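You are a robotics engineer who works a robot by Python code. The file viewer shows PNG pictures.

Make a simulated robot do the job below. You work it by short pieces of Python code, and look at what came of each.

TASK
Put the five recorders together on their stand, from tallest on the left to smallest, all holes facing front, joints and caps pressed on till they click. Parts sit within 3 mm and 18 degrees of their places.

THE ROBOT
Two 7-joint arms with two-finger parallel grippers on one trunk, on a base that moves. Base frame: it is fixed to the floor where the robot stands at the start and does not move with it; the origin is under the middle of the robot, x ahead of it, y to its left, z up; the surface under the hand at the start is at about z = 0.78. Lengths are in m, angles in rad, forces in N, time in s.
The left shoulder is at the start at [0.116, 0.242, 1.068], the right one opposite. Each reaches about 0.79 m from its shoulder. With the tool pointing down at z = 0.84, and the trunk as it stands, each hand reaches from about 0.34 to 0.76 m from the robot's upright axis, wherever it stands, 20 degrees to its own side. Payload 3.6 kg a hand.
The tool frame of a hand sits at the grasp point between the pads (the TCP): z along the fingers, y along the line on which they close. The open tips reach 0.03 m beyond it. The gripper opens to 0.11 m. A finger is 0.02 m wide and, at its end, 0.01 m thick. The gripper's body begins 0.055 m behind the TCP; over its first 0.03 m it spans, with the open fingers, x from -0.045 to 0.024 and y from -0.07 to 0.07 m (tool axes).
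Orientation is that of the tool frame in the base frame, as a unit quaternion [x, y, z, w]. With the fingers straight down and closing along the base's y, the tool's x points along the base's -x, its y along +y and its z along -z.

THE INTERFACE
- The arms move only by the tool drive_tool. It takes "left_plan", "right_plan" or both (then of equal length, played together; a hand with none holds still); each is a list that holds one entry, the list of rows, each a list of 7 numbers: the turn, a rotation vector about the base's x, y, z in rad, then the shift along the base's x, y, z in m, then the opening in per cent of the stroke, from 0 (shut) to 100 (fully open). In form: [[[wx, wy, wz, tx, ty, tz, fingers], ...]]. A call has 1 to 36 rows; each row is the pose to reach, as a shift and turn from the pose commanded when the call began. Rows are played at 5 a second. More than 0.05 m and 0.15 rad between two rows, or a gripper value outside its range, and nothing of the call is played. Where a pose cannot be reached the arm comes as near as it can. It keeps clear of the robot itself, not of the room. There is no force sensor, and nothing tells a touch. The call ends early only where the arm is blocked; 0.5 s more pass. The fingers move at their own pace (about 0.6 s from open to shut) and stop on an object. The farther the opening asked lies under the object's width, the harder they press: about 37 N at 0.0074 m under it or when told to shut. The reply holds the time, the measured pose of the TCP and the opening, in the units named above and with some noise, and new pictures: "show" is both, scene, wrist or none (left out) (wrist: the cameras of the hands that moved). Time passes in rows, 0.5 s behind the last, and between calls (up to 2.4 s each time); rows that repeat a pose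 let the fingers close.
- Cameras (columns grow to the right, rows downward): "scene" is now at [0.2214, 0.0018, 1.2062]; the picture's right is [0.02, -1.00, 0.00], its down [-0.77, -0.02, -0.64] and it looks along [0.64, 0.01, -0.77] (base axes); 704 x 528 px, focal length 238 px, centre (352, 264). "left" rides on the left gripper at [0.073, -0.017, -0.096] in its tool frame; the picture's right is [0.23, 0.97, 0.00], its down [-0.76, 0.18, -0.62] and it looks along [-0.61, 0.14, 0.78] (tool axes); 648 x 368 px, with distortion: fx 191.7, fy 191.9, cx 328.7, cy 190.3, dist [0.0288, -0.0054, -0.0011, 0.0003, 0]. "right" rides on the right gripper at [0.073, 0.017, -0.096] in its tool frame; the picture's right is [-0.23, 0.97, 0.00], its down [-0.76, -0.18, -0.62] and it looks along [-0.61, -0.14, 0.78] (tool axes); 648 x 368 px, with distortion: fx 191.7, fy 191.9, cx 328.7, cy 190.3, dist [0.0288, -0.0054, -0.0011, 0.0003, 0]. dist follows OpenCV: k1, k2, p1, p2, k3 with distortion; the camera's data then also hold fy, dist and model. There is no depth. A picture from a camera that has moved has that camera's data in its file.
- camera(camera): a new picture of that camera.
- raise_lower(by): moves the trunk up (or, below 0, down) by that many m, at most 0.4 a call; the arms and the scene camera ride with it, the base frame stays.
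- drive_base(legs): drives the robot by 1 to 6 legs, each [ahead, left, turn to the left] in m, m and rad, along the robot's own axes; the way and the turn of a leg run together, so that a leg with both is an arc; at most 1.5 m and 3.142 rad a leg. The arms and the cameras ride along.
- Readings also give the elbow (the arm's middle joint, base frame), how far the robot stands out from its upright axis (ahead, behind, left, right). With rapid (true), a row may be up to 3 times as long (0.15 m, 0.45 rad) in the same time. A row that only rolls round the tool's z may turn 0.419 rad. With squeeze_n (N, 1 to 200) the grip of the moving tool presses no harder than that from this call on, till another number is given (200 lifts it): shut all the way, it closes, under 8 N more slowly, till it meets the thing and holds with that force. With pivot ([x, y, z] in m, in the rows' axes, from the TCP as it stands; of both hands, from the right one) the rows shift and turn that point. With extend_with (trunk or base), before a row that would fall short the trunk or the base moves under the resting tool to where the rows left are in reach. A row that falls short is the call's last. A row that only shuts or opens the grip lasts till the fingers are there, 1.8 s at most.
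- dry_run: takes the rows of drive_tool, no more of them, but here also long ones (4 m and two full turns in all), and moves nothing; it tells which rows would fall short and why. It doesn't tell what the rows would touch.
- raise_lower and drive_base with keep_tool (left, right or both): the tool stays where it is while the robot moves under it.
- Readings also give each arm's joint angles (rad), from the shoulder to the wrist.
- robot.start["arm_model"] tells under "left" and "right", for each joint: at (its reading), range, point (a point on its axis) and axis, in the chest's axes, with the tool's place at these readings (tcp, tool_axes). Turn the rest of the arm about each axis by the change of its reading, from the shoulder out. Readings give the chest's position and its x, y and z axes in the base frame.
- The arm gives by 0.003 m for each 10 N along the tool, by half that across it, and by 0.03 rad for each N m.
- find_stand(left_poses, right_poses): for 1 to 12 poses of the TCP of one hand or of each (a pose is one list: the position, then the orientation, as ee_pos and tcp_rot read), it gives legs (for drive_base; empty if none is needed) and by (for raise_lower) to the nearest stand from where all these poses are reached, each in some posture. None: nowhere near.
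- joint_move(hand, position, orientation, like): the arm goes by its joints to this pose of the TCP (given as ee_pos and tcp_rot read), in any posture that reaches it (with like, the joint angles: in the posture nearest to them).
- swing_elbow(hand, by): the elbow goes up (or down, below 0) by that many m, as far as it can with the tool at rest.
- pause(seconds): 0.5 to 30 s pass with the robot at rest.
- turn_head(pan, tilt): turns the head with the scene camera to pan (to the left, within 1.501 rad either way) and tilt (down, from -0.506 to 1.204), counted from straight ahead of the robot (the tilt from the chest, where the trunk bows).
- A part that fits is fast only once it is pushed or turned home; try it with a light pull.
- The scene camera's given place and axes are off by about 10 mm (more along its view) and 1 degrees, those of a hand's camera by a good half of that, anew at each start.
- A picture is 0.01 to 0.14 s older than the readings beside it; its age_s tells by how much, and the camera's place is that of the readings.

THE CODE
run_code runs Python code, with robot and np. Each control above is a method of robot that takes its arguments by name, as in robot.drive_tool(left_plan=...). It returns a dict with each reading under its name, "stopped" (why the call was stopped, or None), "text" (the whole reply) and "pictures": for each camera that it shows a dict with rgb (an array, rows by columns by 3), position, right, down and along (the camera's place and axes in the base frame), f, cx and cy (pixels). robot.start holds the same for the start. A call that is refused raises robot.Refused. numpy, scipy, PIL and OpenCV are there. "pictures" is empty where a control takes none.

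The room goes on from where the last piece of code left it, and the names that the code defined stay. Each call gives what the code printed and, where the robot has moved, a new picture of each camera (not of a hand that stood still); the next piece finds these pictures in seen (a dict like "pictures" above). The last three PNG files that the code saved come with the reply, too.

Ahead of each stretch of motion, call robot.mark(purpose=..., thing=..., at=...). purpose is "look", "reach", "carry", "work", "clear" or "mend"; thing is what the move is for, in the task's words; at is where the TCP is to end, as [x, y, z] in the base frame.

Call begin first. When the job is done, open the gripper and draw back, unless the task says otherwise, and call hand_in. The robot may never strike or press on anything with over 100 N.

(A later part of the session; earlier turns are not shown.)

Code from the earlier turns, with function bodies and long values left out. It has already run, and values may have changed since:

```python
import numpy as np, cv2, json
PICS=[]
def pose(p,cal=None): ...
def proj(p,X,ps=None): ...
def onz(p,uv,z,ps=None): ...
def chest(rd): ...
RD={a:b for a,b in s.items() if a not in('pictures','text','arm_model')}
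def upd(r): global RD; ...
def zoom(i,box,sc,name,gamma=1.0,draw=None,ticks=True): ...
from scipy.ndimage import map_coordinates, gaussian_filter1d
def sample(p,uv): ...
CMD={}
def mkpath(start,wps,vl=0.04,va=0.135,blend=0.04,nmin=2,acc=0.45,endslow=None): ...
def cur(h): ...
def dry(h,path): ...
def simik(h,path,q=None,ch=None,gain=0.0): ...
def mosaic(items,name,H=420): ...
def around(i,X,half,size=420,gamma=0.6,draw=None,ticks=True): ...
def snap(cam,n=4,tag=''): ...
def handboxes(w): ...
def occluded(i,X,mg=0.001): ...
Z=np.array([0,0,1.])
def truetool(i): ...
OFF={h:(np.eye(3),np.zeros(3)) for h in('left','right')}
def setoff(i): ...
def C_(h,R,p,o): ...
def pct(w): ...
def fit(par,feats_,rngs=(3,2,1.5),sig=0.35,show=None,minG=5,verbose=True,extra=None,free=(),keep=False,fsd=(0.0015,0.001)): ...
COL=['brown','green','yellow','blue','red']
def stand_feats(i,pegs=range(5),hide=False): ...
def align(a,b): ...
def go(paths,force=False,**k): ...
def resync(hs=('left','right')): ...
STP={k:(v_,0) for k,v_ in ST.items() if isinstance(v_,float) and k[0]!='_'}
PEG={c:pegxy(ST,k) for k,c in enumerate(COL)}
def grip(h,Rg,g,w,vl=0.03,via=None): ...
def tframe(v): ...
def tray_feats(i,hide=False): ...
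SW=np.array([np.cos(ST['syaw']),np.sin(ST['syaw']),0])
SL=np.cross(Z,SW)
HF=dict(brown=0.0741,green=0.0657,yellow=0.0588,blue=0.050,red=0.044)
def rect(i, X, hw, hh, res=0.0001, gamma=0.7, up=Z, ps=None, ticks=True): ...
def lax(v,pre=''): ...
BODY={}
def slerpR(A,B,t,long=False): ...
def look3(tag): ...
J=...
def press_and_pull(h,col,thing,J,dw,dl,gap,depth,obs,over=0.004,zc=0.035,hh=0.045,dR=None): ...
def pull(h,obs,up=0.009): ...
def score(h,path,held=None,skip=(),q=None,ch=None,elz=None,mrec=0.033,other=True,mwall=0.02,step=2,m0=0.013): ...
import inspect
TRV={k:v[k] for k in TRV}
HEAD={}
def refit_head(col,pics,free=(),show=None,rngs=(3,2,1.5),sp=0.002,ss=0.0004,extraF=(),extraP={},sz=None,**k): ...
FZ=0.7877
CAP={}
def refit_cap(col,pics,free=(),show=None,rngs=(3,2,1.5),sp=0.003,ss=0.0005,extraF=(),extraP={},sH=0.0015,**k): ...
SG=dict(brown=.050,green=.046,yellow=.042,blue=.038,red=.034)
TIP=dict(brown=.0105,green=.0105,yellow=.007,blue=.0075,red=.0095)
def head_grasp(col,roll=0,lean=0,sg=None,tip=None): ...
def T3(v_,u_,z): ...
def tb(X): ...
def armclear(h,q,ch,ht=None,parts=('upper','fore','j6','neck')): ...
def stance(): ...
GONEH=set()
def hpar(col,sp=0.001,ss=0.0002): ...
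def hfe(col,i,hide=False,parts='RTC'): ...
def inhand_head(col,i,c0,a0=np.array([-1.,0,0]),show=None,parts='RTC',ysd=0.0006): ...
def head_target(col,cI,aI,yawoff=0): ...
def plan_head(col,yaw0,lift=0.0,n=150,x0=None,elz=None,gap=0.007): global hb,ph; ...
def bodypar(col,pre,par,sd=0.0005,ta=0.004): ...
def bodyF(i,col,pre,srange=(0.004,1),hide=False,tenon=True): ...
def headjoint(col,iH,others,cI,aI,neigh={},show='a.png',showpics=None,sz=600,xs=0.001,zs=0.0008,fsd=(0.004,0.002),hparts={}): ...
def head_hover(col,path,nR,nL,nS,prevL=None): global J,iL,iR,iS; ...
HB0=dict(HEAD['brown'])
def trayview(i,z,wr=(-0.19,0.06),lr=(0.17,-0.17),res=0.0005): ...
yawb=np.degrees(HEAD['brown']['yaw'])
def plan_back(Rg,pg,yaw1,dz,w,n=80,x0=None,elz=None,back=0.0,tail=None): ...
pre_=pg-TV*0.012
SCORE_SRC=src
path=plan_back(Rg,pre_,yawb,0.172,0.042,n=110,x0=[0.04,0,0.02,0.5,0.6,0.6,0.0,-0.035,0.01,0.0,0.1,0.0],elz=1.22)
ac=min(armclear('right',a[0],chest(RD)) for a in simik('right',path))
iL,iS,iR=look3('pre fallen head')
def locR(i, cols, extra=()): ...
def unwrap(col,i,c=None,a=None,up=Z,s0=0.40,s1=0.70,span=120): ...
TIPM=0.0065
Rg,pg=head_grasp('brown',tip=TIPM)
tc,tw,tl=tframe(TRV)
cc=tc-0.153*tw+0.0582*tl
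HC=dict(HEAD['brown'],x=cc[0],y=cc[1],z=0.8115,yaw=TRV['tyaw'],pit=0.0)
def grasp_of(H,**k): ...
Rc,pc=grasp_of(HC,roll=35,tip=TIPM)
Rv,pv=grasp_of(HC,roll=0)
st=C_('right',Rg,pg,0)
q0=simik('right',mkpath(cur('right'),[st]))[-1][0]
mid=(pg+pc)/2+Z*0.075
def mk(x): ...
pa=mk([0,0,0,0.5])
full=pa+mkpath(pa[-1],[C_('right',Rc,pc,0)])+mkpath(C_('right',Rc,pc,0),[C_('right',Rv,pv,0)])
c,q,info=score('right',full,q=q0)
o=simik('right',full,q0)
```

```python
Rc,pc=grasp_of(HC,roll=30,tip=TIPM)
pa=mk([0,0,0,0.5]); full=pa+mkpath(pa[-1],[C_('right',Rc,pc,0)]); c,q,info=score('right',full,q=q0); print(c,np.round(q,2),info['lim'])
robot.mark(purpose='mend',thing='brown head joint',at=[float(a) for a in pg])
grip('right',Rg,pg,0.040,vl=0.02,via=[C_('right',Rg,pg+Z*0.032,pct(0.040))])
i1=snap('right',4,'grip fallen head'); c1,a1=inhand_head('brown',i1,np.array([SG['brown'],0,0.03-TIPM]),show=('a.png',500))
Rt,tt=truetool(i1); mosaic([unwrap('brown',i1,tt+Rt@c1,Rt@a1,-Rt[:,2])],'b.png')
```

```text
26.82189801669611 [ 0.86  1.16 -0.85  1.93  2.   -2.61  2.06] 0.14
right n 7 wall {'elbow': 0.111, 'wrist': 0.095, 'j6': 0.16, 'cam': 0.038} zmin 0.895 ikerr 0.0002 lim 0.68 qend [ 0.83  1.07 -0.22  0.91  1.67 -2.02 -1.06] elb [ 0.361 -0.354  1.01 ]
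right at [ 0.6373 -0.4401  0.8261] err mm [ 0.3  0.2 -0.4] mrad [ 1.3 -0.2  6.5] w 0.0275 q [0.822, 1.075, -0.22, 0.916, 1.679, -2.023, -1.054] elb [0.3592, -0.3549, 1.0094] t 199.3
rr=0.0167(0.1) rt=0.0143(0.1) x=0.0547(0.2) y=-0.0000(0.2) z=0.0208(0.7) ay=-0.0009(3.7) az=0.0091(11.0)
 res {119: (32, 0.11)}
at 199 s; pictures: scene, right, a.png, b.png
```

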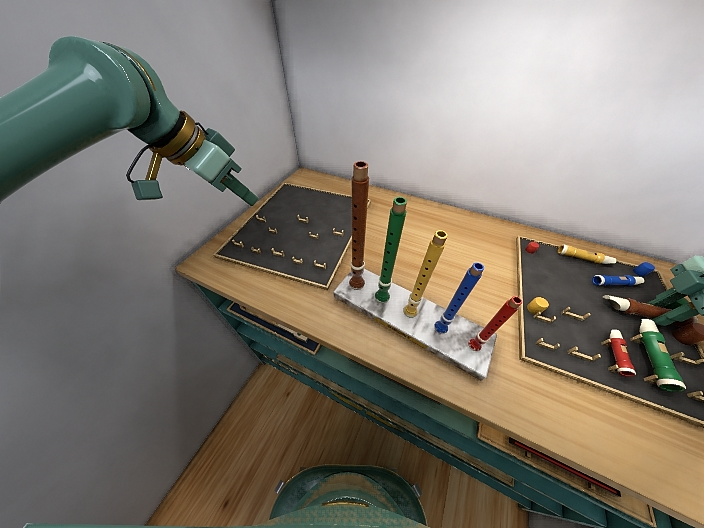

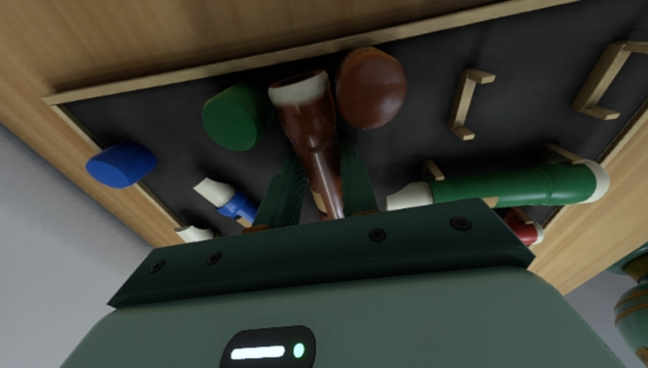

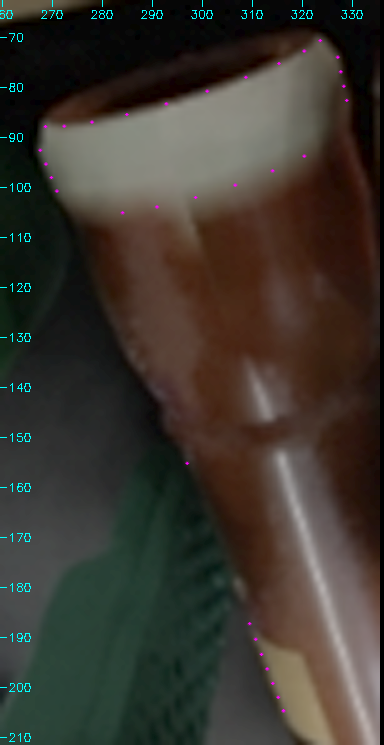

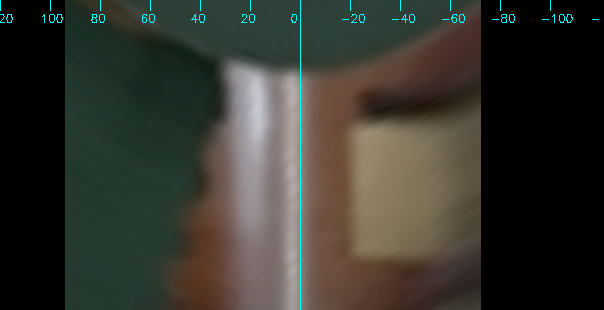

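```python
cI=np.array([c1[0],0,0.5*(c1[2]+0.03-TIPM)]); aI=np.array([-1.,0,0.005])
cC,aC=lax(HC); Rc=align(Rc@aI/np.linalg.norm(aI),aC)@Rc; pc=cC-Rc@cI
st=cur('right'); OFF['right']=(np.eye(3),np.array([0.0005,0,-0.0005]))
pa=mkpath(st,[(st[0],st[1]+Z*0.062,0),(slerpR(st[0],Rc,0.55),(st[1]+pc)/2+Z*0.07,0),C_('right',Rc,pc+Z*0.055,0),C_('right',Rc,pc+Z*0.022,0)],blend=0.022,endslow=0.3,vl=0.035,va=0.125)
print(score('right',pa)[2])
robot.mark(purpose='mend',thing='brown head joint',at=[float(a) for a in pc])
go({'right':pa}); print(RD['right_width'])
iL,iS,iR=look3('over cradle'); locR(iR,['green','red']); locR(iS,['green','blue']); setoff(iR)
Rt,tt=truetool(iR); c2,a2=inhand_head('brown',iR,cI); cw=tt+Rt@np.array([c2[0],0,cI[2]]); aw=Rt@aI
for s_ in(0.015,0.109): d=cw+aw*s_-(cC+aC*s_); print('s',s_,'w,l,z mm',np.round([d@tw*1000,d@tl*1000,d[2]*1000],1))
mosaic([trayview(iR,0.7947,(-0.19,0.0),(0.16,-0.09),0.0003),around(iS,cC+aC*0.07,0.09,520)],'a.png')
```

```text
{'viol': 0.0, 'tab': 0.088, 'wall': 0.038, 'arm': 0.359, 'lim': 0.13, 'dq': 0.28, 'n': 19, 'elb': array([ 0.36, -0.37,  1.03]), 'prof': [99, 99, 99, 99, 99, 99, 99, 99, 99, 99, 99, 99, 99, 99, 99, 80, 75, 74, 74]}
right n 19 wall {'elbow': 0.064, 'wrist': 0.095, 'j6': 0.158, 'cam': 0.038} zmin 0.903 ikerr 0.0001 lim 0.13 qend [ 0.95  1.19 -0.9   1.95  2.12 -2.68  2.12] elb [ 0.355 -0.368  1.031]
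right at [ 0.5416 -0.2526  0.855 ] err mm [-0.2 -0.1  1.6] mrad [-2.   4.3  8. ] w 0.027 q [1.035, 1.22, -1.012, 1.962, 2.08, -2.595, 2.073] elb [0.3576, -0.3695, 1.0386] t 203.6
0.027
[120, 121, 122]
loc 122 [-0.2, -0.9, -0.6, 0.9, 1.0, -3.2]
loc 121 [-1.0, 0.0, 0.2, -0.8, -0.2, 0.1]
off right [ 0.8  0.8 -1.5] [-2.2  3.5  7.4]
rr=0.0167(0.1) rt=0.0142(0.1) x=0.0549(0.2) y=0.0000(0.1) z=0.0202(0.6) ay=0.0011(3.5) az=0.0171(10.6)
 res {122: (40, 0.22)}
s 0.015 w,l,z mm [ 0.   0.4 21.2]
s 0.109 w,l,z mm [ 0.   1.1 20.9]
at 204 s; pictures: scene, right, a.png
```

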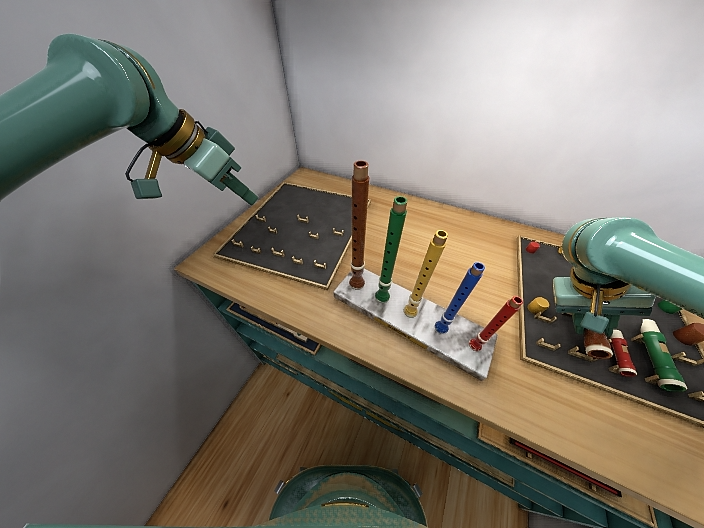

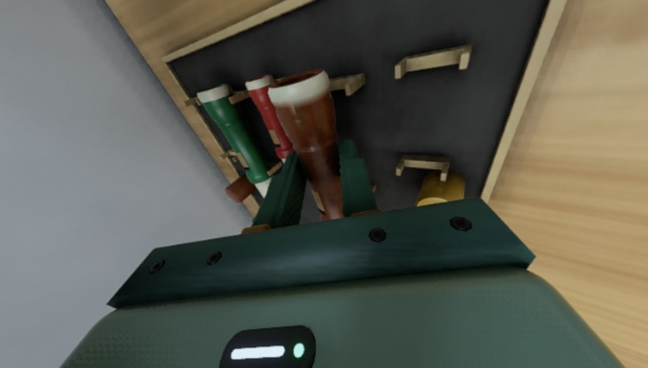

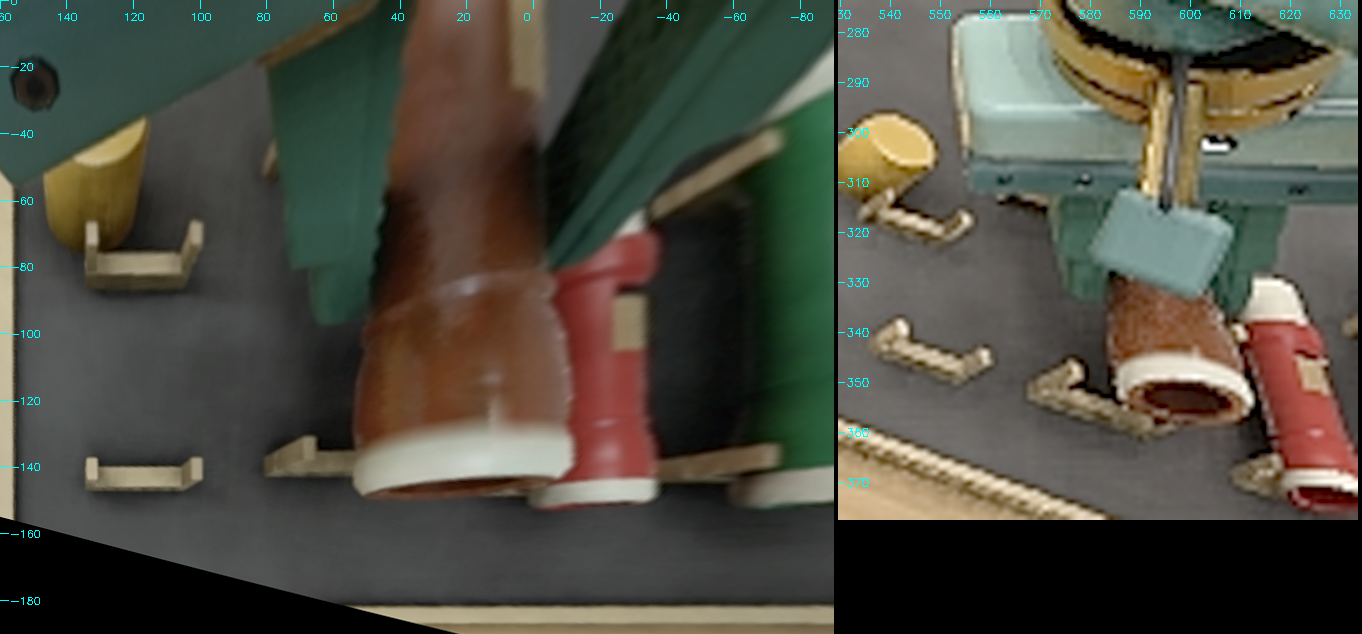

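```python
R0,p0=CMD['right']; e=p0-Z*0.0205-tl*0.001; w=0.0365
pa=mkpath(cur('right'),[(R0,e,0)],vl=0.012,endslow=0.3)+[(R0,e,0),(R0,e,pct(w)),(R0,e,pct(w))]
go({'right':pa})
i1=snap('right',4,'in cradle'); locR(i1,['green','red']); setoff(i1)
HEAD['brown'].update({k:HC[k] for k in('x','y','z','yaw','pit')})
iS=snap('scene',4,'in cradle'); PICS[iS]['fix']=pose(PICS[121])
r=refit_head('brown',[i1,iS],rngs=(4,2,1.5),sp=0.0015,ss=0.00005,sz=0.0005,show=('a.png',500,[i1]))
mosaic([unwrap('brown',i1)],'b.png')
```

```text
right n 8 wall {'elbow': 0.108, 'wrist': 0.361, 'j6': 0.354, 'cam': 0.333} zmin 0.889 ikerr 0.0001 lim 0.27 qend [ 0.97  1.2  -0.98  1.94  1.99 -2.53  2.02] elb [ 0.356 -0.368  1.029]
right at [ 0.5421 -0.2531  0.8335] err mm [0.5 0.4 0.6] mrad [-2.5  3.9  1.8] w 0.0365 q [0.97, 1.199, -0.988, 1.93, 1.981, -2.525, 2.012] elb [0.355, -0.3661, 1.0306] t 205.4
loc 123 [0.7, -1.1, -0.6, 0.8, -0.4, -1.3]
off right [ 1.4  0.  -0.7] [-1.9  2.8  1.2]
x=0.4875(0.1) y=-0.2567(0.2) z=0.8129(0.3) yaw=-0.1355(6.2) pit=-0.0003(6.9) rr=0.0167(0.0) rt=0.0143(0.0) rc=0.0165(0.1) rb=0.0132(0.1) Lc=0.1164(0.1) Lr=0.0083(0.0)
 res {123: (48, 0.26), 124: (19, 0.13)}
at 205 s; pictures: scene, right, a.png, b.png
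```

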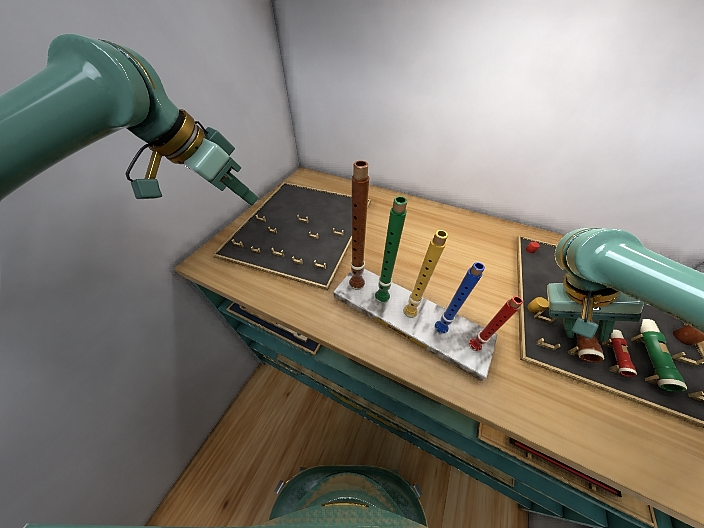

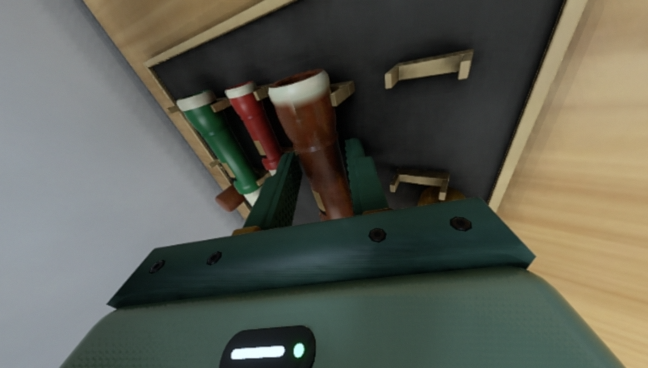

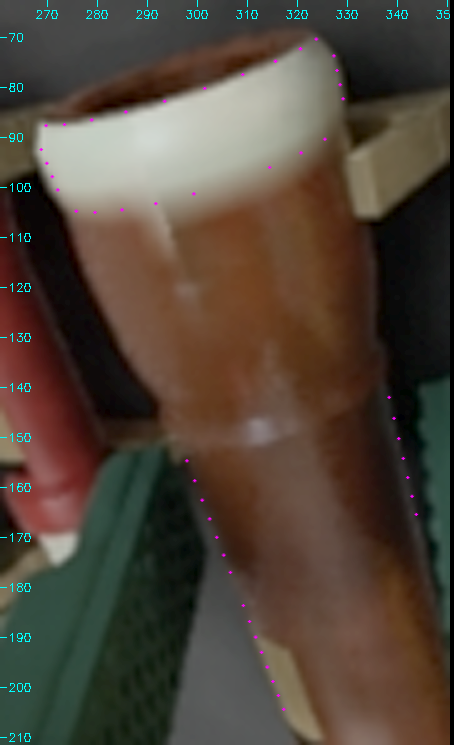

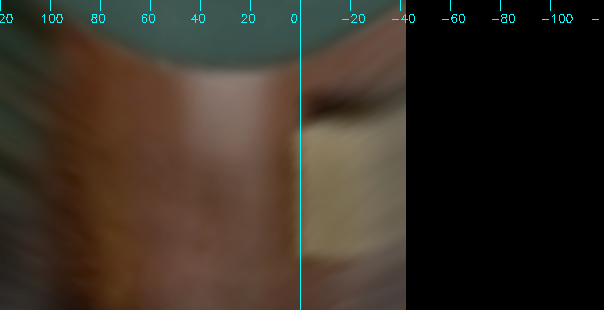

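```python
HEAD['brown'].update(z=0.8122,yaw=-0.142,pit=0.0); SG['brown']=0.051; w=0.0365
wps=[]
for t in np.linspace(0,1,7)[1:]:
    R_,p_=head_grasp('brown',roll=30-52.5*t,sg=0.0545-0.0035*t,tip=0.0085+0.002*t); wps.append(C_('right',R_,p_,pct(w)))
pa=mkpath(cur('right'),wps,blend=0.0,endslow=0.35); pa+=[(pa[-1][0],pa[-1][1],0)]
print(score('right',pa)[2])
robot.mark(purpose='mend',thing='brown head joint',at=[float(a) for a in p_])
go({'right':pa})
i1=snap('right',4,'regrip brown head'); c1,a1=inhand_head('brown',i1,np.array([SG['brown'],0,0.03-TIP['brown']]),show=('a.png',500))
Rt,tt=truetool(i1); mosaic([unwrap('brown',i1,tt+Rt@c1,Rt@a1,-Rt[:,2])],'b.png')
```

```text
{'viol': 0.0, 'tab': 0.076, 'wall': 0.051, 'arm': 0.359, 'lim': 0.38, 'dq': 0.23, 'n': 11, 'elb': array([ 0.28, -0.42,  1.14]), 'prof': [86, 99, 99, 99, 99, 99, 99, 99, 99, 99, 99]}
right n 11 wall {'elbow': 0.046, 'wrist': 0.174, 'j6': 0.219, 'cam': 0.226} zmin 0.891 ikerr 0.0001 lim 0.38 qend [ 0.53  1.68 -0.78  1.8   2.29 -1.09  0.62] elb [ 0.277 -0.419  1.136]
right at [ 0.5365 -0.2716  0.8319] err mm [ 1.  -0.3  1. ] mrad [-1.4 -2.3  2.7] w 0.027 q [0.569, 1.674, -0.81, 1.791, 2.281, -1.093, 0.621] elb [0.2784, -0.4167, 1.1349] t 208.5
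rr=0.0167(0.1) rt=0.0143(0.1) x=0.0517(0.2) y=0.0006(0.1) z=0.0170(0.6) ay=-0.0029(3.9) az=-0.0030(11.2)
 res {125: (32, 0.15)}
at 209 s; pictures: scene, right, a.png, b.png
```

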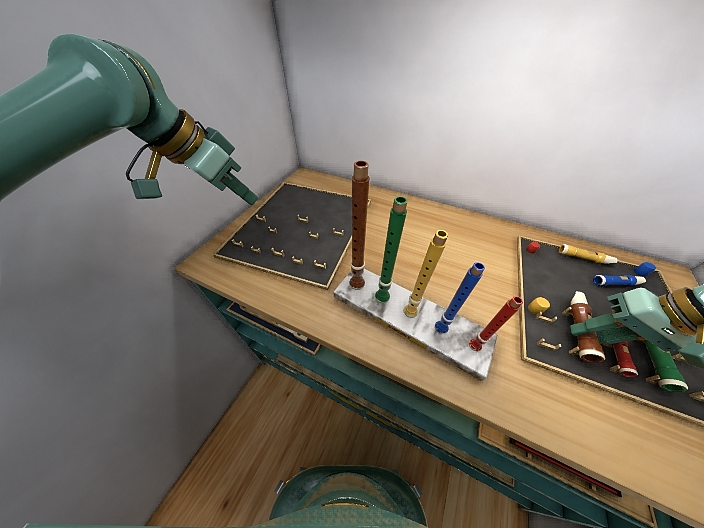

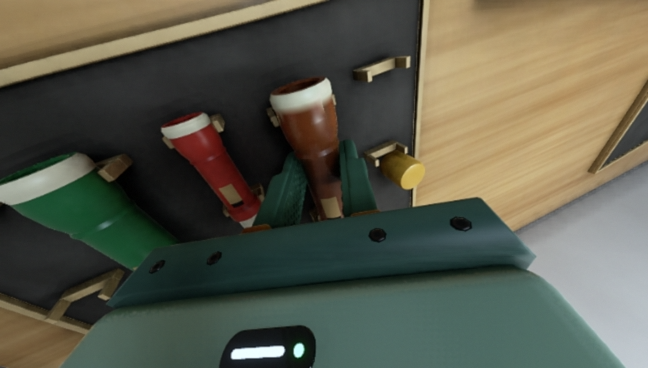

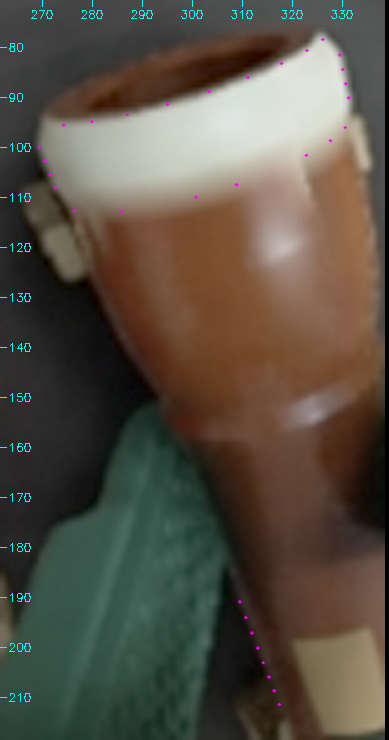

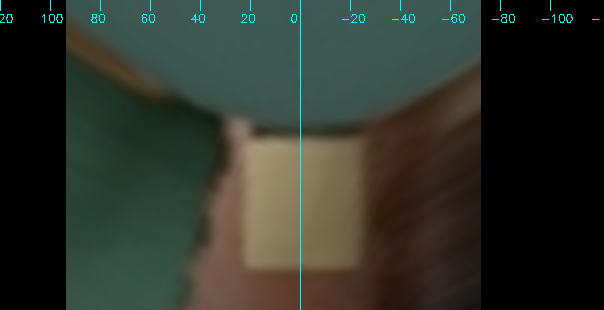

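```python
cI=np.array([c1[0],0,0.0183]); aI=np.array([-1,0,0.]); GONEH.add('brown')
Rl2,pl2=head_target('brown',cI,aI)
robot.mark(purpose='carry',thing='brown head joint',at=[float(a) for a in pl2])
r=upd(robot.raise_lower(by=0.122)); resync(); print(stance(),tb(CMD['left'][1]),tb(CMD['right'][1]),RD['right_width'],RD['right_joint angles'],RD['left_joint angles'],tb(np.array(RD['left_elbow'])))
print(r['text'][-400:])
path=plan_head('brown',-8,x0=[0.0,-0.0,0.04,0.5,0.45,0.45,0.0,-0.03,0.04,0.9,0.97,0.95],n=130)
```

```text
(np.float64(0.018), np.float64(0.0959), np.float64(24.52), 1.241) [0.457 0.514 1.137] [ 0.575 -0.171  0.951] 0.027 [0.445, 1.497, -0.634, 1.665, 2.215, -1.311, 0.756] [1.552, 0.77, -1.182, 1.585, 2.023, -1.667, 0.572] [0.11  0.621 1.223]
ht_joint angles: [0.445, 1.497, -0.634, 1.665, 2.215, -1.311, 0.756]
right_elbow: [0.262, -0.4223, 1.2096]
trunk travel left (down, up): [-0.356, 0.407]
robot x, y, heading: [0.035, 0.0911, 0.247]
stands out: [0.611, 0.304, 0.515, 0.622]
chest position: [0.0726, 0.1014, 1.241]
chest axes: [[0.9649, 0.2412, -0.1038], [-0.2425, 0.9702, 0.0002], [0.1008, 0.025, 0.9946]]
head pan, tilt: [0.021, 0.878]
cost 37.2 {'viol': 0.002, 'tab': 0.209, 'wall': 0.041, 'arm': 0.072, 'lim': 0.07, 'dq': 0.23, 'n': 20, 'elb': array([ 0.37, -0.01,  1.05]), 'prof': [99, 99, 99, 99, 98, 97, 88, 82, 71, 64, 55, 57, 51, 54, 39, 54, 55, 55, 40, 40]} [ 0.99 -0.1  -1.3   1.6   0.34 -2.74  2.44] x [0.07, -0.03, 0.05, 0.4, 0.61, 0.44, 0.04, -0.03, 0.06, 0.79, 1.05, 0.98] 28s
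with back-off: every row is in reach
arm clearance [230, 216, 198, 182, 170, 161, 155, 152, 141, 131, 121, 101, 71, 57, 59, 55, 54, 55, 55]
at 211 s; pictures: scene, right, left
```

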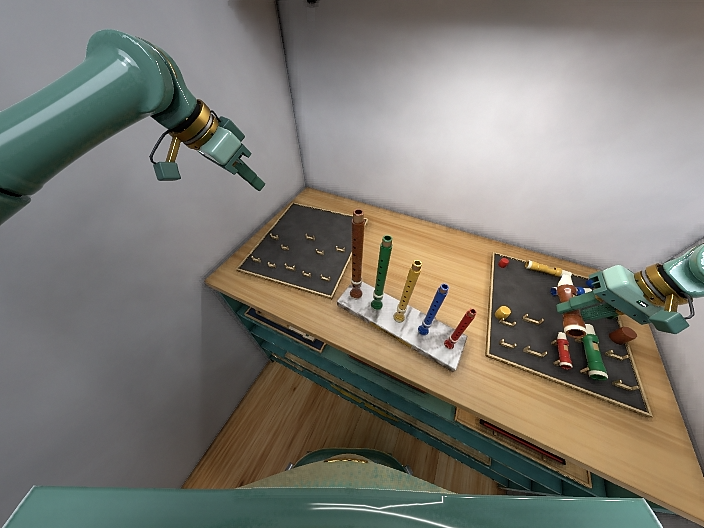

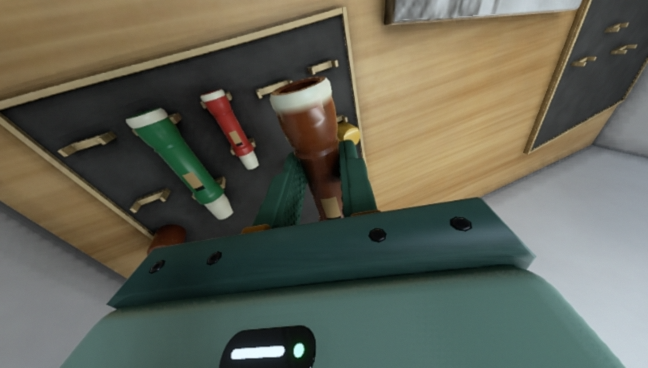

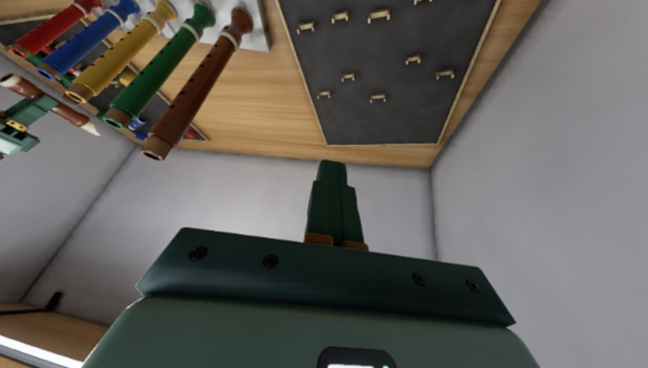

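```python
path=plan_head('brown',-8,x0=[0.07,-0.03,0.05,0.4,0.61,0.44,0.03,-0.03,0.055,0.85,1.0,0.98],n=170,elz=1.02)
assert all(a[2]==0 for a in path)
iL0=snap('left',4,'obs'); PICS[iL0].pop('fix',None)
par={k:(STP[k][0],0) for k in STP}; F=stand_feats(iL0,[],True)
for col in COL: bodypar(col,col[:2],par,0.0003,0.003); F+=bodyF(iL0,col,col[:2])
v=fit(par,F,free=(iL0,),keep=True,fsd=(0.005,0.002),verbose=False,rngs=(4,3,2,1.5))
_hh=head_hover
def head_hover(col,path,nR,nL,nS,prevL=None):
    global iL,iS,iR,J
    robot.mark(purpose='carry',thing='%s head joint'%col,at=[float(a) for a in pl2])
    go({'right':path}); assert RD['right_width']>0.012,'lost it'
    iL,iS,iR=look3('hover %s head'%col)
    if prevL is not None: PICS[iL]['fix']=pose(PICS[prevL])
    J=headjoint(col,iR,[iL],cI,aI,neigh={iR:nR,iL:nL},showpics=[iR,iL],zs=0.0012)
    mosaic([rect(i,J['T']+Z*0.0,0.022,0.030,0.00007) for i in(iR,iL)],'b.png')
assert min(armclear('right',a[0],chest(RD)) for a in simik('right',path))>0.048
head_hover('brown',path,['green'],['green','yellow'],[],iL0)
```

```text
cost 30.8 {'viol': 0.0, 'tab': 0.199, 'wall': 0.041, 'arm': 0.066, 'lim': 0.17, 'dq': 0.21, 'n': 22, 'elb': array([ 0.36, -0.01,  1.04]), 'prof': [99, 99, 99, 99, 99, 99, 95, 87, 80, 71, 62, 55, 54, 51, 49, 49, 43, 56, 58, 58, 40, 40]} [ 0.94 -0.11 -1.25  1.6   0.16 -2.62  2.29] x [0.09, -0.03, 0.06, 0.28, 0.68, 0.32, 0.05, 0.01, 0.08, 0.74, 0.99, 1.13] 44s
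with back-off: every row is in reach
arm clearance [231, 219, 204, 191, 180, 171, 164, 160, 156, 145, 134, 125, 99, 69, 56, 60, 64, 57, 56, 58, 58]
right n 21 wall {'elbow': 0.036, 'wrist': 0.181, 'j6': 0.219, 'cam': 0.232} zmin 0.988 ikerr 0.0002 lim 0.17 qend [ 0.99 -0.13 -1.2   1.64  0.19 -2.66  2.22] elb [ 0.369 -0.003  1.053]
right at [0.5291 0.21   1.1538] err mm [0.1 0.  2.5] mrad [-0.3  2.1  5.7] w 0.027 q [0.958, -0.143, -1.173, 1.641, 0.096, -2.58, 2.142] elb [0.3604, -0.0036, 1.0461] t 215.3
[127, 128, 129]
socket-tenon w,l,z mm [-0.87  1.06  7.51] tilt up mrad [-5.9 27. ] tilt lo [ 8.9 -4.4] sd [0.6 1.  0.5 4.7 6.1]
 top-peg [  2.77  -2.14 289.33] inhand [ 0.0518 -0.0005  0.0203] [-0.9996  0.0261 -0.0076] tool-cmd [-0.2 -0.6 -0.8]
 pert {129: [-0.1, -0.1, -0.3, -0.3, -0.6, -3.3], 127: [0.7, -0.4, 0.5, -0.2, 1.4, 0.8]}
at 215 s; pictures: scene, right, a.png, b.png
```

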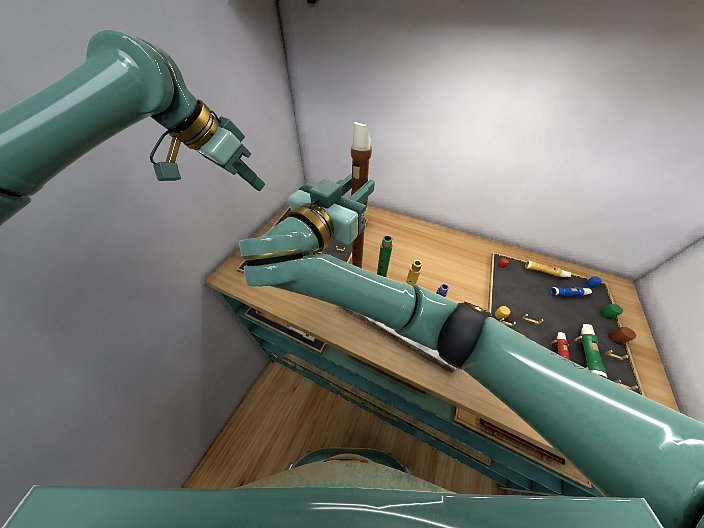

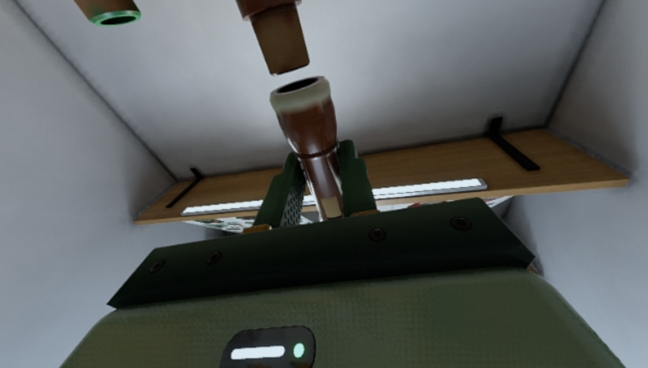

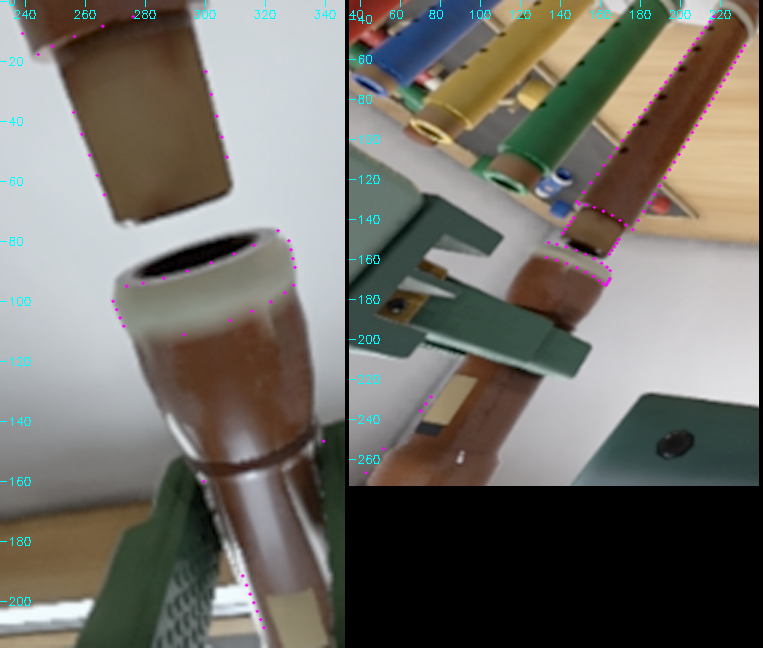

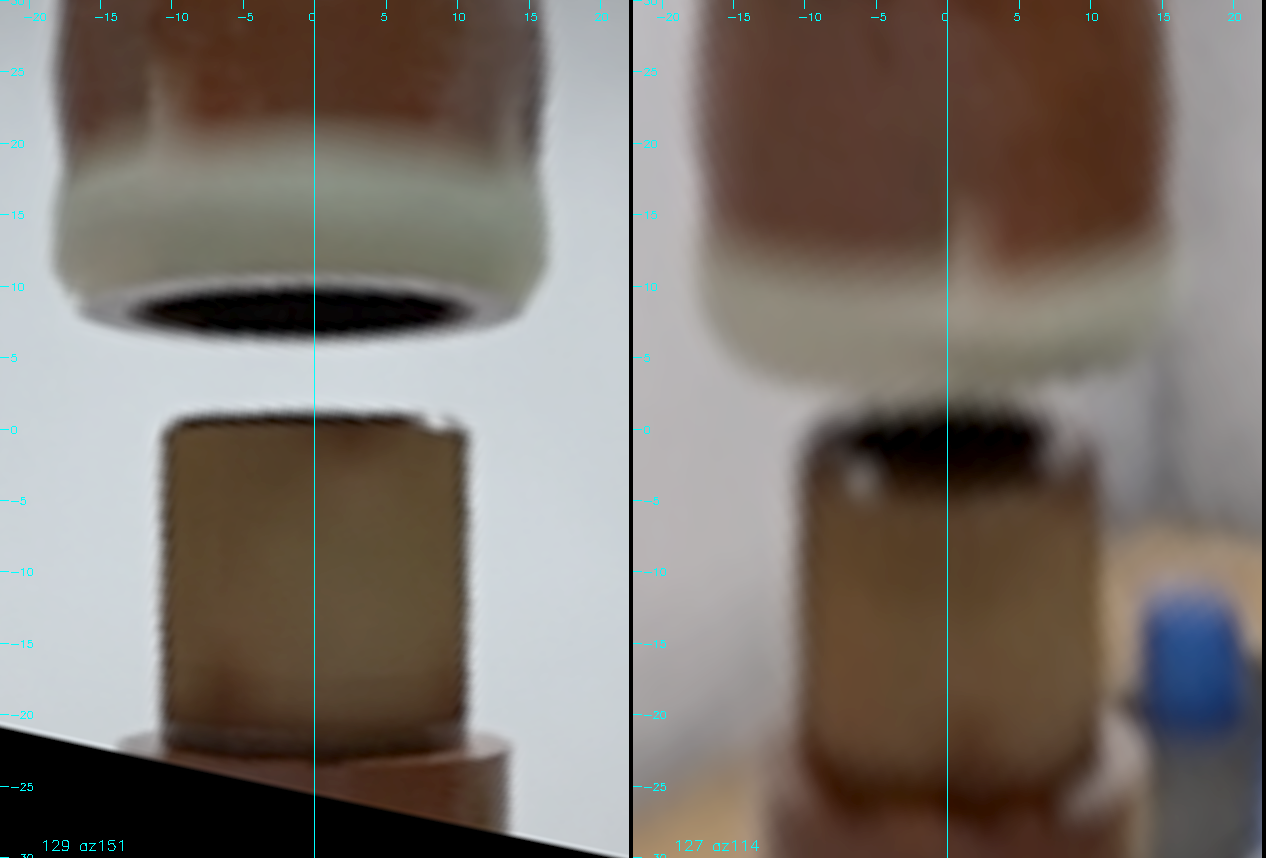

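```python
def edges(i,X,zs,rs,rng=0.003,dz=0.001):
    p=PICS[i]; R,t=pose(p); d=t-X; d[2]=0; D=np.linalg.norm(d); d/=D; rt=np.cross(Z,d); out=[]; st_=0.00005
    pxmm=1/np.linalg.norm(proj(p,X+rt*0.001)-proj(p,X))
    for z,r in zip(zs,rs):
        e=[]
        for sg in(-1,1):
            xs=sg*r+np.arange(-rng-0.002,rng+0.002,st_); P=X+xs[None,:,None]*rt+(z+np.linspace(-dz,dz,5))[:,None,None]*Z; uv=proj(p,P)
            if uv[...,0].min()<1 or uv[...,1].min()<1 or occluded(i,P[2,::20]).any(): e.append((np.nan,0)); continue
            pr=sample(p,uv).mean(0); g=np.linalg.norm(gaussian_filter1d(pr,0.5*pxmm*0.001/st_,axis=0,order=1),axis=1)*pxmm*0.001/st_; m=np.abs(xs-sg*r)<rng; k=np.argmax(g*m); e.append((xs[k],g[k]))
        out.append((z,(e[0][0]+e[1][0])/2,(e[1][0]-e[0][0])/2,e[0][1],e[1][1]))
    return np.array(out),rt,D
def edgeprint(i,X,zs,rs,**k):
    o,rt,D=edges(i,X,zs,rs,**k); print(i,'rt.SW %.3f rt.SL %.3f D %.3f'%(rt@SW,rt@SL,D))
    for z,c_,r_,g0,g1 in o: print('   z %6.1f  centre %6.2f  half %6.2f   g %3d %3d'%(z*1000,c_*1000,r_*1000,g0,g1))
H=HEAD['brown']; B=BODY['brown']
zs=np.array([-100,-80,-60,-45,-30,-17,-12,-7,11,13,20,25,30,35,75,85,95,115,120])*0.001
rs=[B['r1']-0.0005]*2+[B['r1']]*3+[B['q1']]*3+[H['rr']]*2+[0.0163]*4+[H['rt']]*3+[H['rc']]*2
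for i in(iR,iL): edgeprint(i,J['T'],zs,rs)
mosaic([rect(iL,J['T']+Z*0.03,0.03,0.13,0.0003),rect(iS,J['T']+Z*0.03,0.03,0.13,0.0003)],'a.png')
```

```text
129 rt.SW -0.194 rt.SL -0.981 D 0.121
   z -100.0  centre    nan  half    nan   g   0   0
   z  -80.0  centre    nan  half    nan   g   0   0
   z  -60.0  centre    nan  half    nan   g   0   0
   z  -45.0  centre    nan  half    nan   g   0   0
   z  -30.0  centre    nan  half    nan   g   0   0
   z  -17.0  centre  -0.03  half  10.78   g 131 135
   z  -12.0  centre  -0.03  half  10.83   g 123 128
   z   -7.0  centre  -0.00  half  10.80   g 131 123
   z   11.0  centre  -1.03  half  17.09   g  53  54
   z   13.0  centre  -0.98  half  17.29   g  61  62
   z   20.0  centre  -0.98  half  16.82   g  88  85
   z   25.0  centre  -1.00  half  17.25   g  79  73
   z   30.0  centre  -1.00  half  16.90   g  78  59
   z   35.0  centre  -1.98  half  15.68   g  69  61
   z   75.0  centre    nan  half    nan   g   0   0
   z   85.0  centre    nan  half    nan   g   0   0
   z   95.0  centre    nan  half    nan   g   0  68
   z  115.0  centre    nan  half    nan   g   0   0
   z  120.0  centre    nan  half    nan   g   0   0
127 rt.SW -0.749 rt.SL -0.662 D 0.289
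   z -100.0  centre   0.62  half  12.69   g  78  82
   z  -80.0  centre   0.47  half  12.89   g  72  72
   z  -60.0  centre   0.30  half  12.32   g  35  22
   z  -45.0  centre   0.75  half  12.57   g  28  16
   z  -30.0  centre  -0.10  half  12.62   g  43  23
   z  -17.0  centre   1.45  half  12.00   g  55  44
   z  -12.0  centre   0.10  half  10.70   g  67  46
   z   -7.0  centre   0.10  half  10.65   g  82  30
   z   11.0  centre    nan  half    nan   g  38   0
   z   13.0  centre    nan  half    nan   g  49   0
   z   20.0  centre    nan  half    nan   g  66   0
   z   25.0  centre    nan  half    nan   g  63   0
   z   30.0  centre    nan  half    nan   g  70   0
   z   35.0  centre    nan  half    nan   g  70   0
   z   75.0  centre    nan  half    nan   g   0   0
   z   85.0  centre    nan  half    nan   g   0   0
   z   95.0  centre    nan  half    nan   g   0  21
   z  115.0  centre    nan  half    nan   g   0  21
   z  120.0  centre    nan  half    nan   g   0  29
at 215 s; pictures: a.png
```

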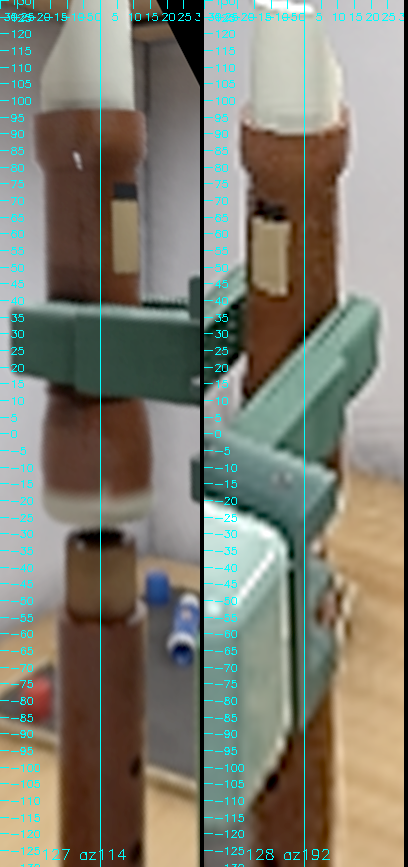

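```python
print(handboxes(0.027))
EDG_SRC=inspect.getsource(edges).replace(" or occluded(i,P[2,::20]).any()",""); exec(EDG_SRC)
zs=np.array([-140,-120,-100,-80,-60,-35,-12,-9,-6,11,13,17,21,25,29,75,85,95,105,116,121])*0.001
rs=[0.0128]*3+[B['r1']-0.0003]*3+[B['q1']]*3+[H['rr']]*2+[0.0163]*4+[H['rt']]*4+[H['rc']]*2
edgeprint(iL,J['T'],zs,rs,rng=0.0025); edgeprint(iS,J['T']+Z*0.0,[0.085,0.095,0.105,0.114,0.119],[H['rt']]*3+[H['rc']]*2)
```

```text
[(array([-0.0105,  0.0135, -0.06  ]), array([0.0105, 0.024 , 0.0305])), (array([-0.0115,  0.0155, -0.06  ]), array([0.0115, 0.0325, 0.003 ])), (array([-0.0105, -0.024 , -0.06  ]), array([ 0.0105, -0.0135,  0.0305])), (array([-0.0115, -0.0325, -0.06  ]), array([ 0.0115, -0.0155,  0.003 ])), (array([-0.026, -0.07 , -0.075]), array([ 0.0245,  0.07  , -0.0548])), (array([-0.032, -0.066, -0.125]), array([ 0.03 ,  0.066, -0.075]))]
127 rt.SW -0.749 rt.SL -0.662 D 0.289
   z -140.0  centre   0.80  half  12.40   g  64  65
   z -120.0  centre   0.72  half  12.53   g  63  84
   z -100.0  centre   0.62  half  12.72   g  78  82
   z  -80.0  centre   0.47  half  12.89   g  72  72
   z  -60.0  centre   0.30  half  12.32   g  35  22
   z  -35.0  centre   0.12  half  12.69   g  42  18
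   z  -12.0  centre   0.10  half  10.70   g  67  46
   z   -9.0  centre   0.10  half  10.70   g  79  39
   z   -6.0  centre   0.10  half  10.65   g  82  30
   z   11.0  centre  -0.98  half  16.49   g  38  22
   z   13.0  centre  -0.83  half  16.44   g  49  34
   z   17.0  centre  -1.00  half  16.20   g  69  55
   z   21.0  centre  -1.03  half  16.62   g  65  54
   z   25.0  centre  -1.10  half  16.55   g  63  59
   z   29.0  centre  -1.15  half  16.25   g  71  60
   z   75.0  centre  -2.23  half  14.04   g  80  47
   z   85.0  centre  -2.28  half  14.24   g  67  20
   z   95.0  centre  -0.55  half  16.01   g  69  21
   z  105.0  centre  -0.73  half  15.99   g  59  20
   z  116.0  centre  -2.45  half  16.50   g  36  20
   z  121.0  centre  -2.45  half  16.50   g  27  25
128 rt.SW 0.501 rt.SL -0.865 D 0.382
   z   85.0  centre  -2.95  half  14.26   g 150  73
   z   95.0  centre  -2.95  half  14.26   g 159  78
   z  105.0  centre  -2.68  half  13.99   g 139  77
   z  114.0  centre  -2.88  half  16.43   g 156 113
   z  119.0  centre  -2.90  half  16.45   g 147 133
at 215 s; pictures: none, as the robot has not moved
```

```python
def tiltfix(dw,dl): return align((Z+dw*SW+dl*SL)/np.linalg.norm(Z+dw*SW+dl*SL),Z)
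J['al']=Z.copy(); J['d']=np.array([0,0,0.0079])
j1,k1=press_and_pull('right','brown','brown head joint',J,0.0003,0.0009,0.0079,0.0224,'left',hh=0.04,dR=tiltfix(0.008,0.001))
```

```text
off right [-0.2 -0.6 -0.8] [-0.3  2.   5.4]
right n 11 wall {'elbow': 0.461, 'wrist': 0.744, 'j6': 0.708, 'cam': 0.752} zmin 0.971 ikerr 0.0000 lim 0.26 qend [ 0.91 -0.12 -1.22  1.6   0.06 -2.55  2.21] elb [ 0.354 -0.011  1.036]
right at [0.525  0.2093 1.1249] err mm [-3.  -0.   8.1] mrad [ -6.5 -18.2   4.5] w 0.027 q [0.915, -0.119, -1.22, 1.604, 0.035, -2.534, 2.187] elb [0.3541, -0.0123, 1.0368] t 217.7
at 218 s; pictures: scene, right, b.png
```

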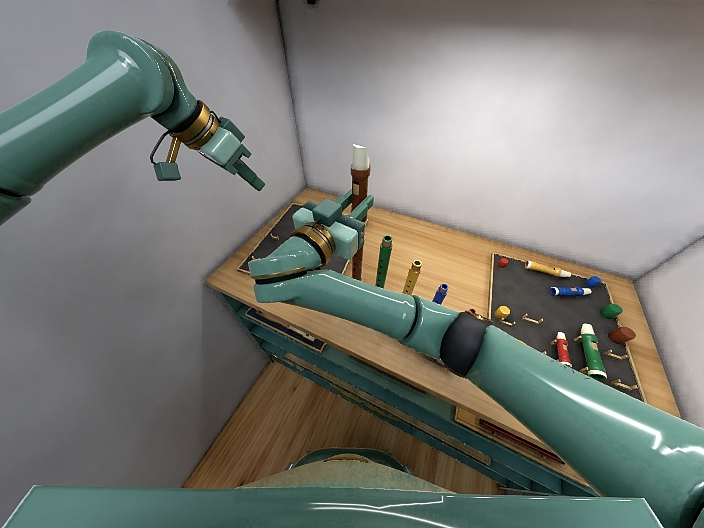

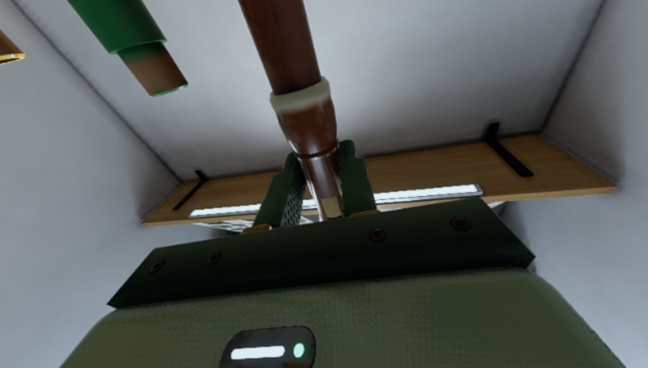

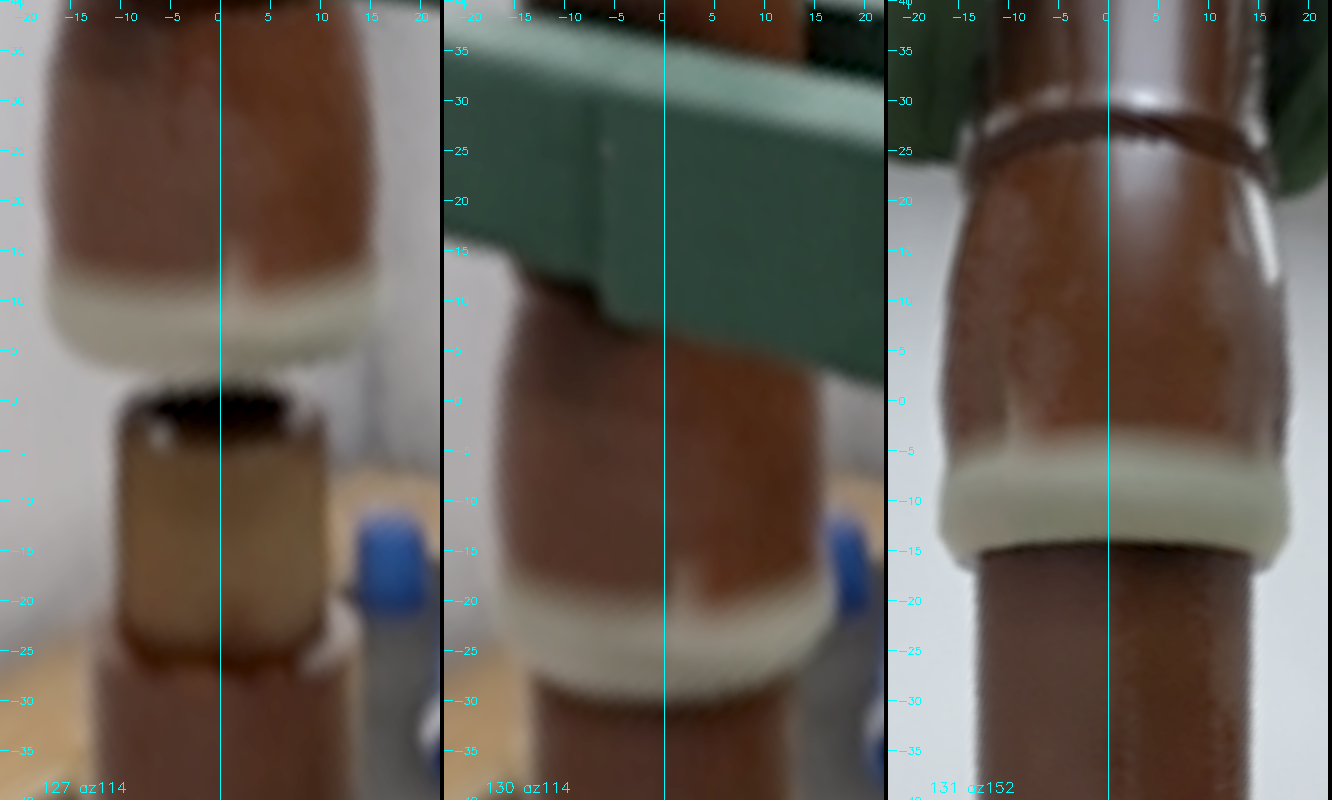

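```python
j0,j=pull('right','left',0.009)
k2=snap('right',4,'pull')
X=PEG['brown']
a_=mosaic([rect(j_,X+Z*0.045,0.022,0.05,0.00014) for j_ in (iL,j0,j)]+[rect(j,J['T']-Z*0.01,0.022,0.05,0.00014)],'b.png')
def vshift(i0,i1,X,hw=0.009,hh=0.02):
    A=rect(i0,X,hw,hh,0.0001,ticks=False).astype(float); B=rect(i1,X,hw,hh+0.008,0.0001,ticks=False).astype(float)
    r=cv2.matchTemplate(B.astype(np.float32),A.astype(np.float32)[:,10:-10],cv2.TM_CCOEFF_NORMED); k=np.unravel_index(r.argmax(),r.shape); return round((80-k[0])*0.1,1),round(float(r.max()),2)
print('foot ring rise',vshift(j0,j,X+Z*HF['brown']),'head ring rise',vshift(j0,j,J['T']-Z*0.022,hh=0.012),'foot while pressed',vshift(iL,j0,X+Z*HF['brown']))
```

```text
right at [0.5271 0.2099 1.1275] err mm [-0.9  0.6  1.7] mrad [-4.6 -1.9  5.6] w 0.027 q [0.916, -0.124, -1.204, 1.616, 0.044, -2.538, 2.168] elb [0.3542, -0.0105, 1.0373] t 218.4
foot ring rise (np.float64(2.9), 0.99) head ring rise (np.float64(3.8), 1.0) foot while pressed (np.float64(-0.2), 1.0)
at 218 s; pictures: scene, right, b.png
```

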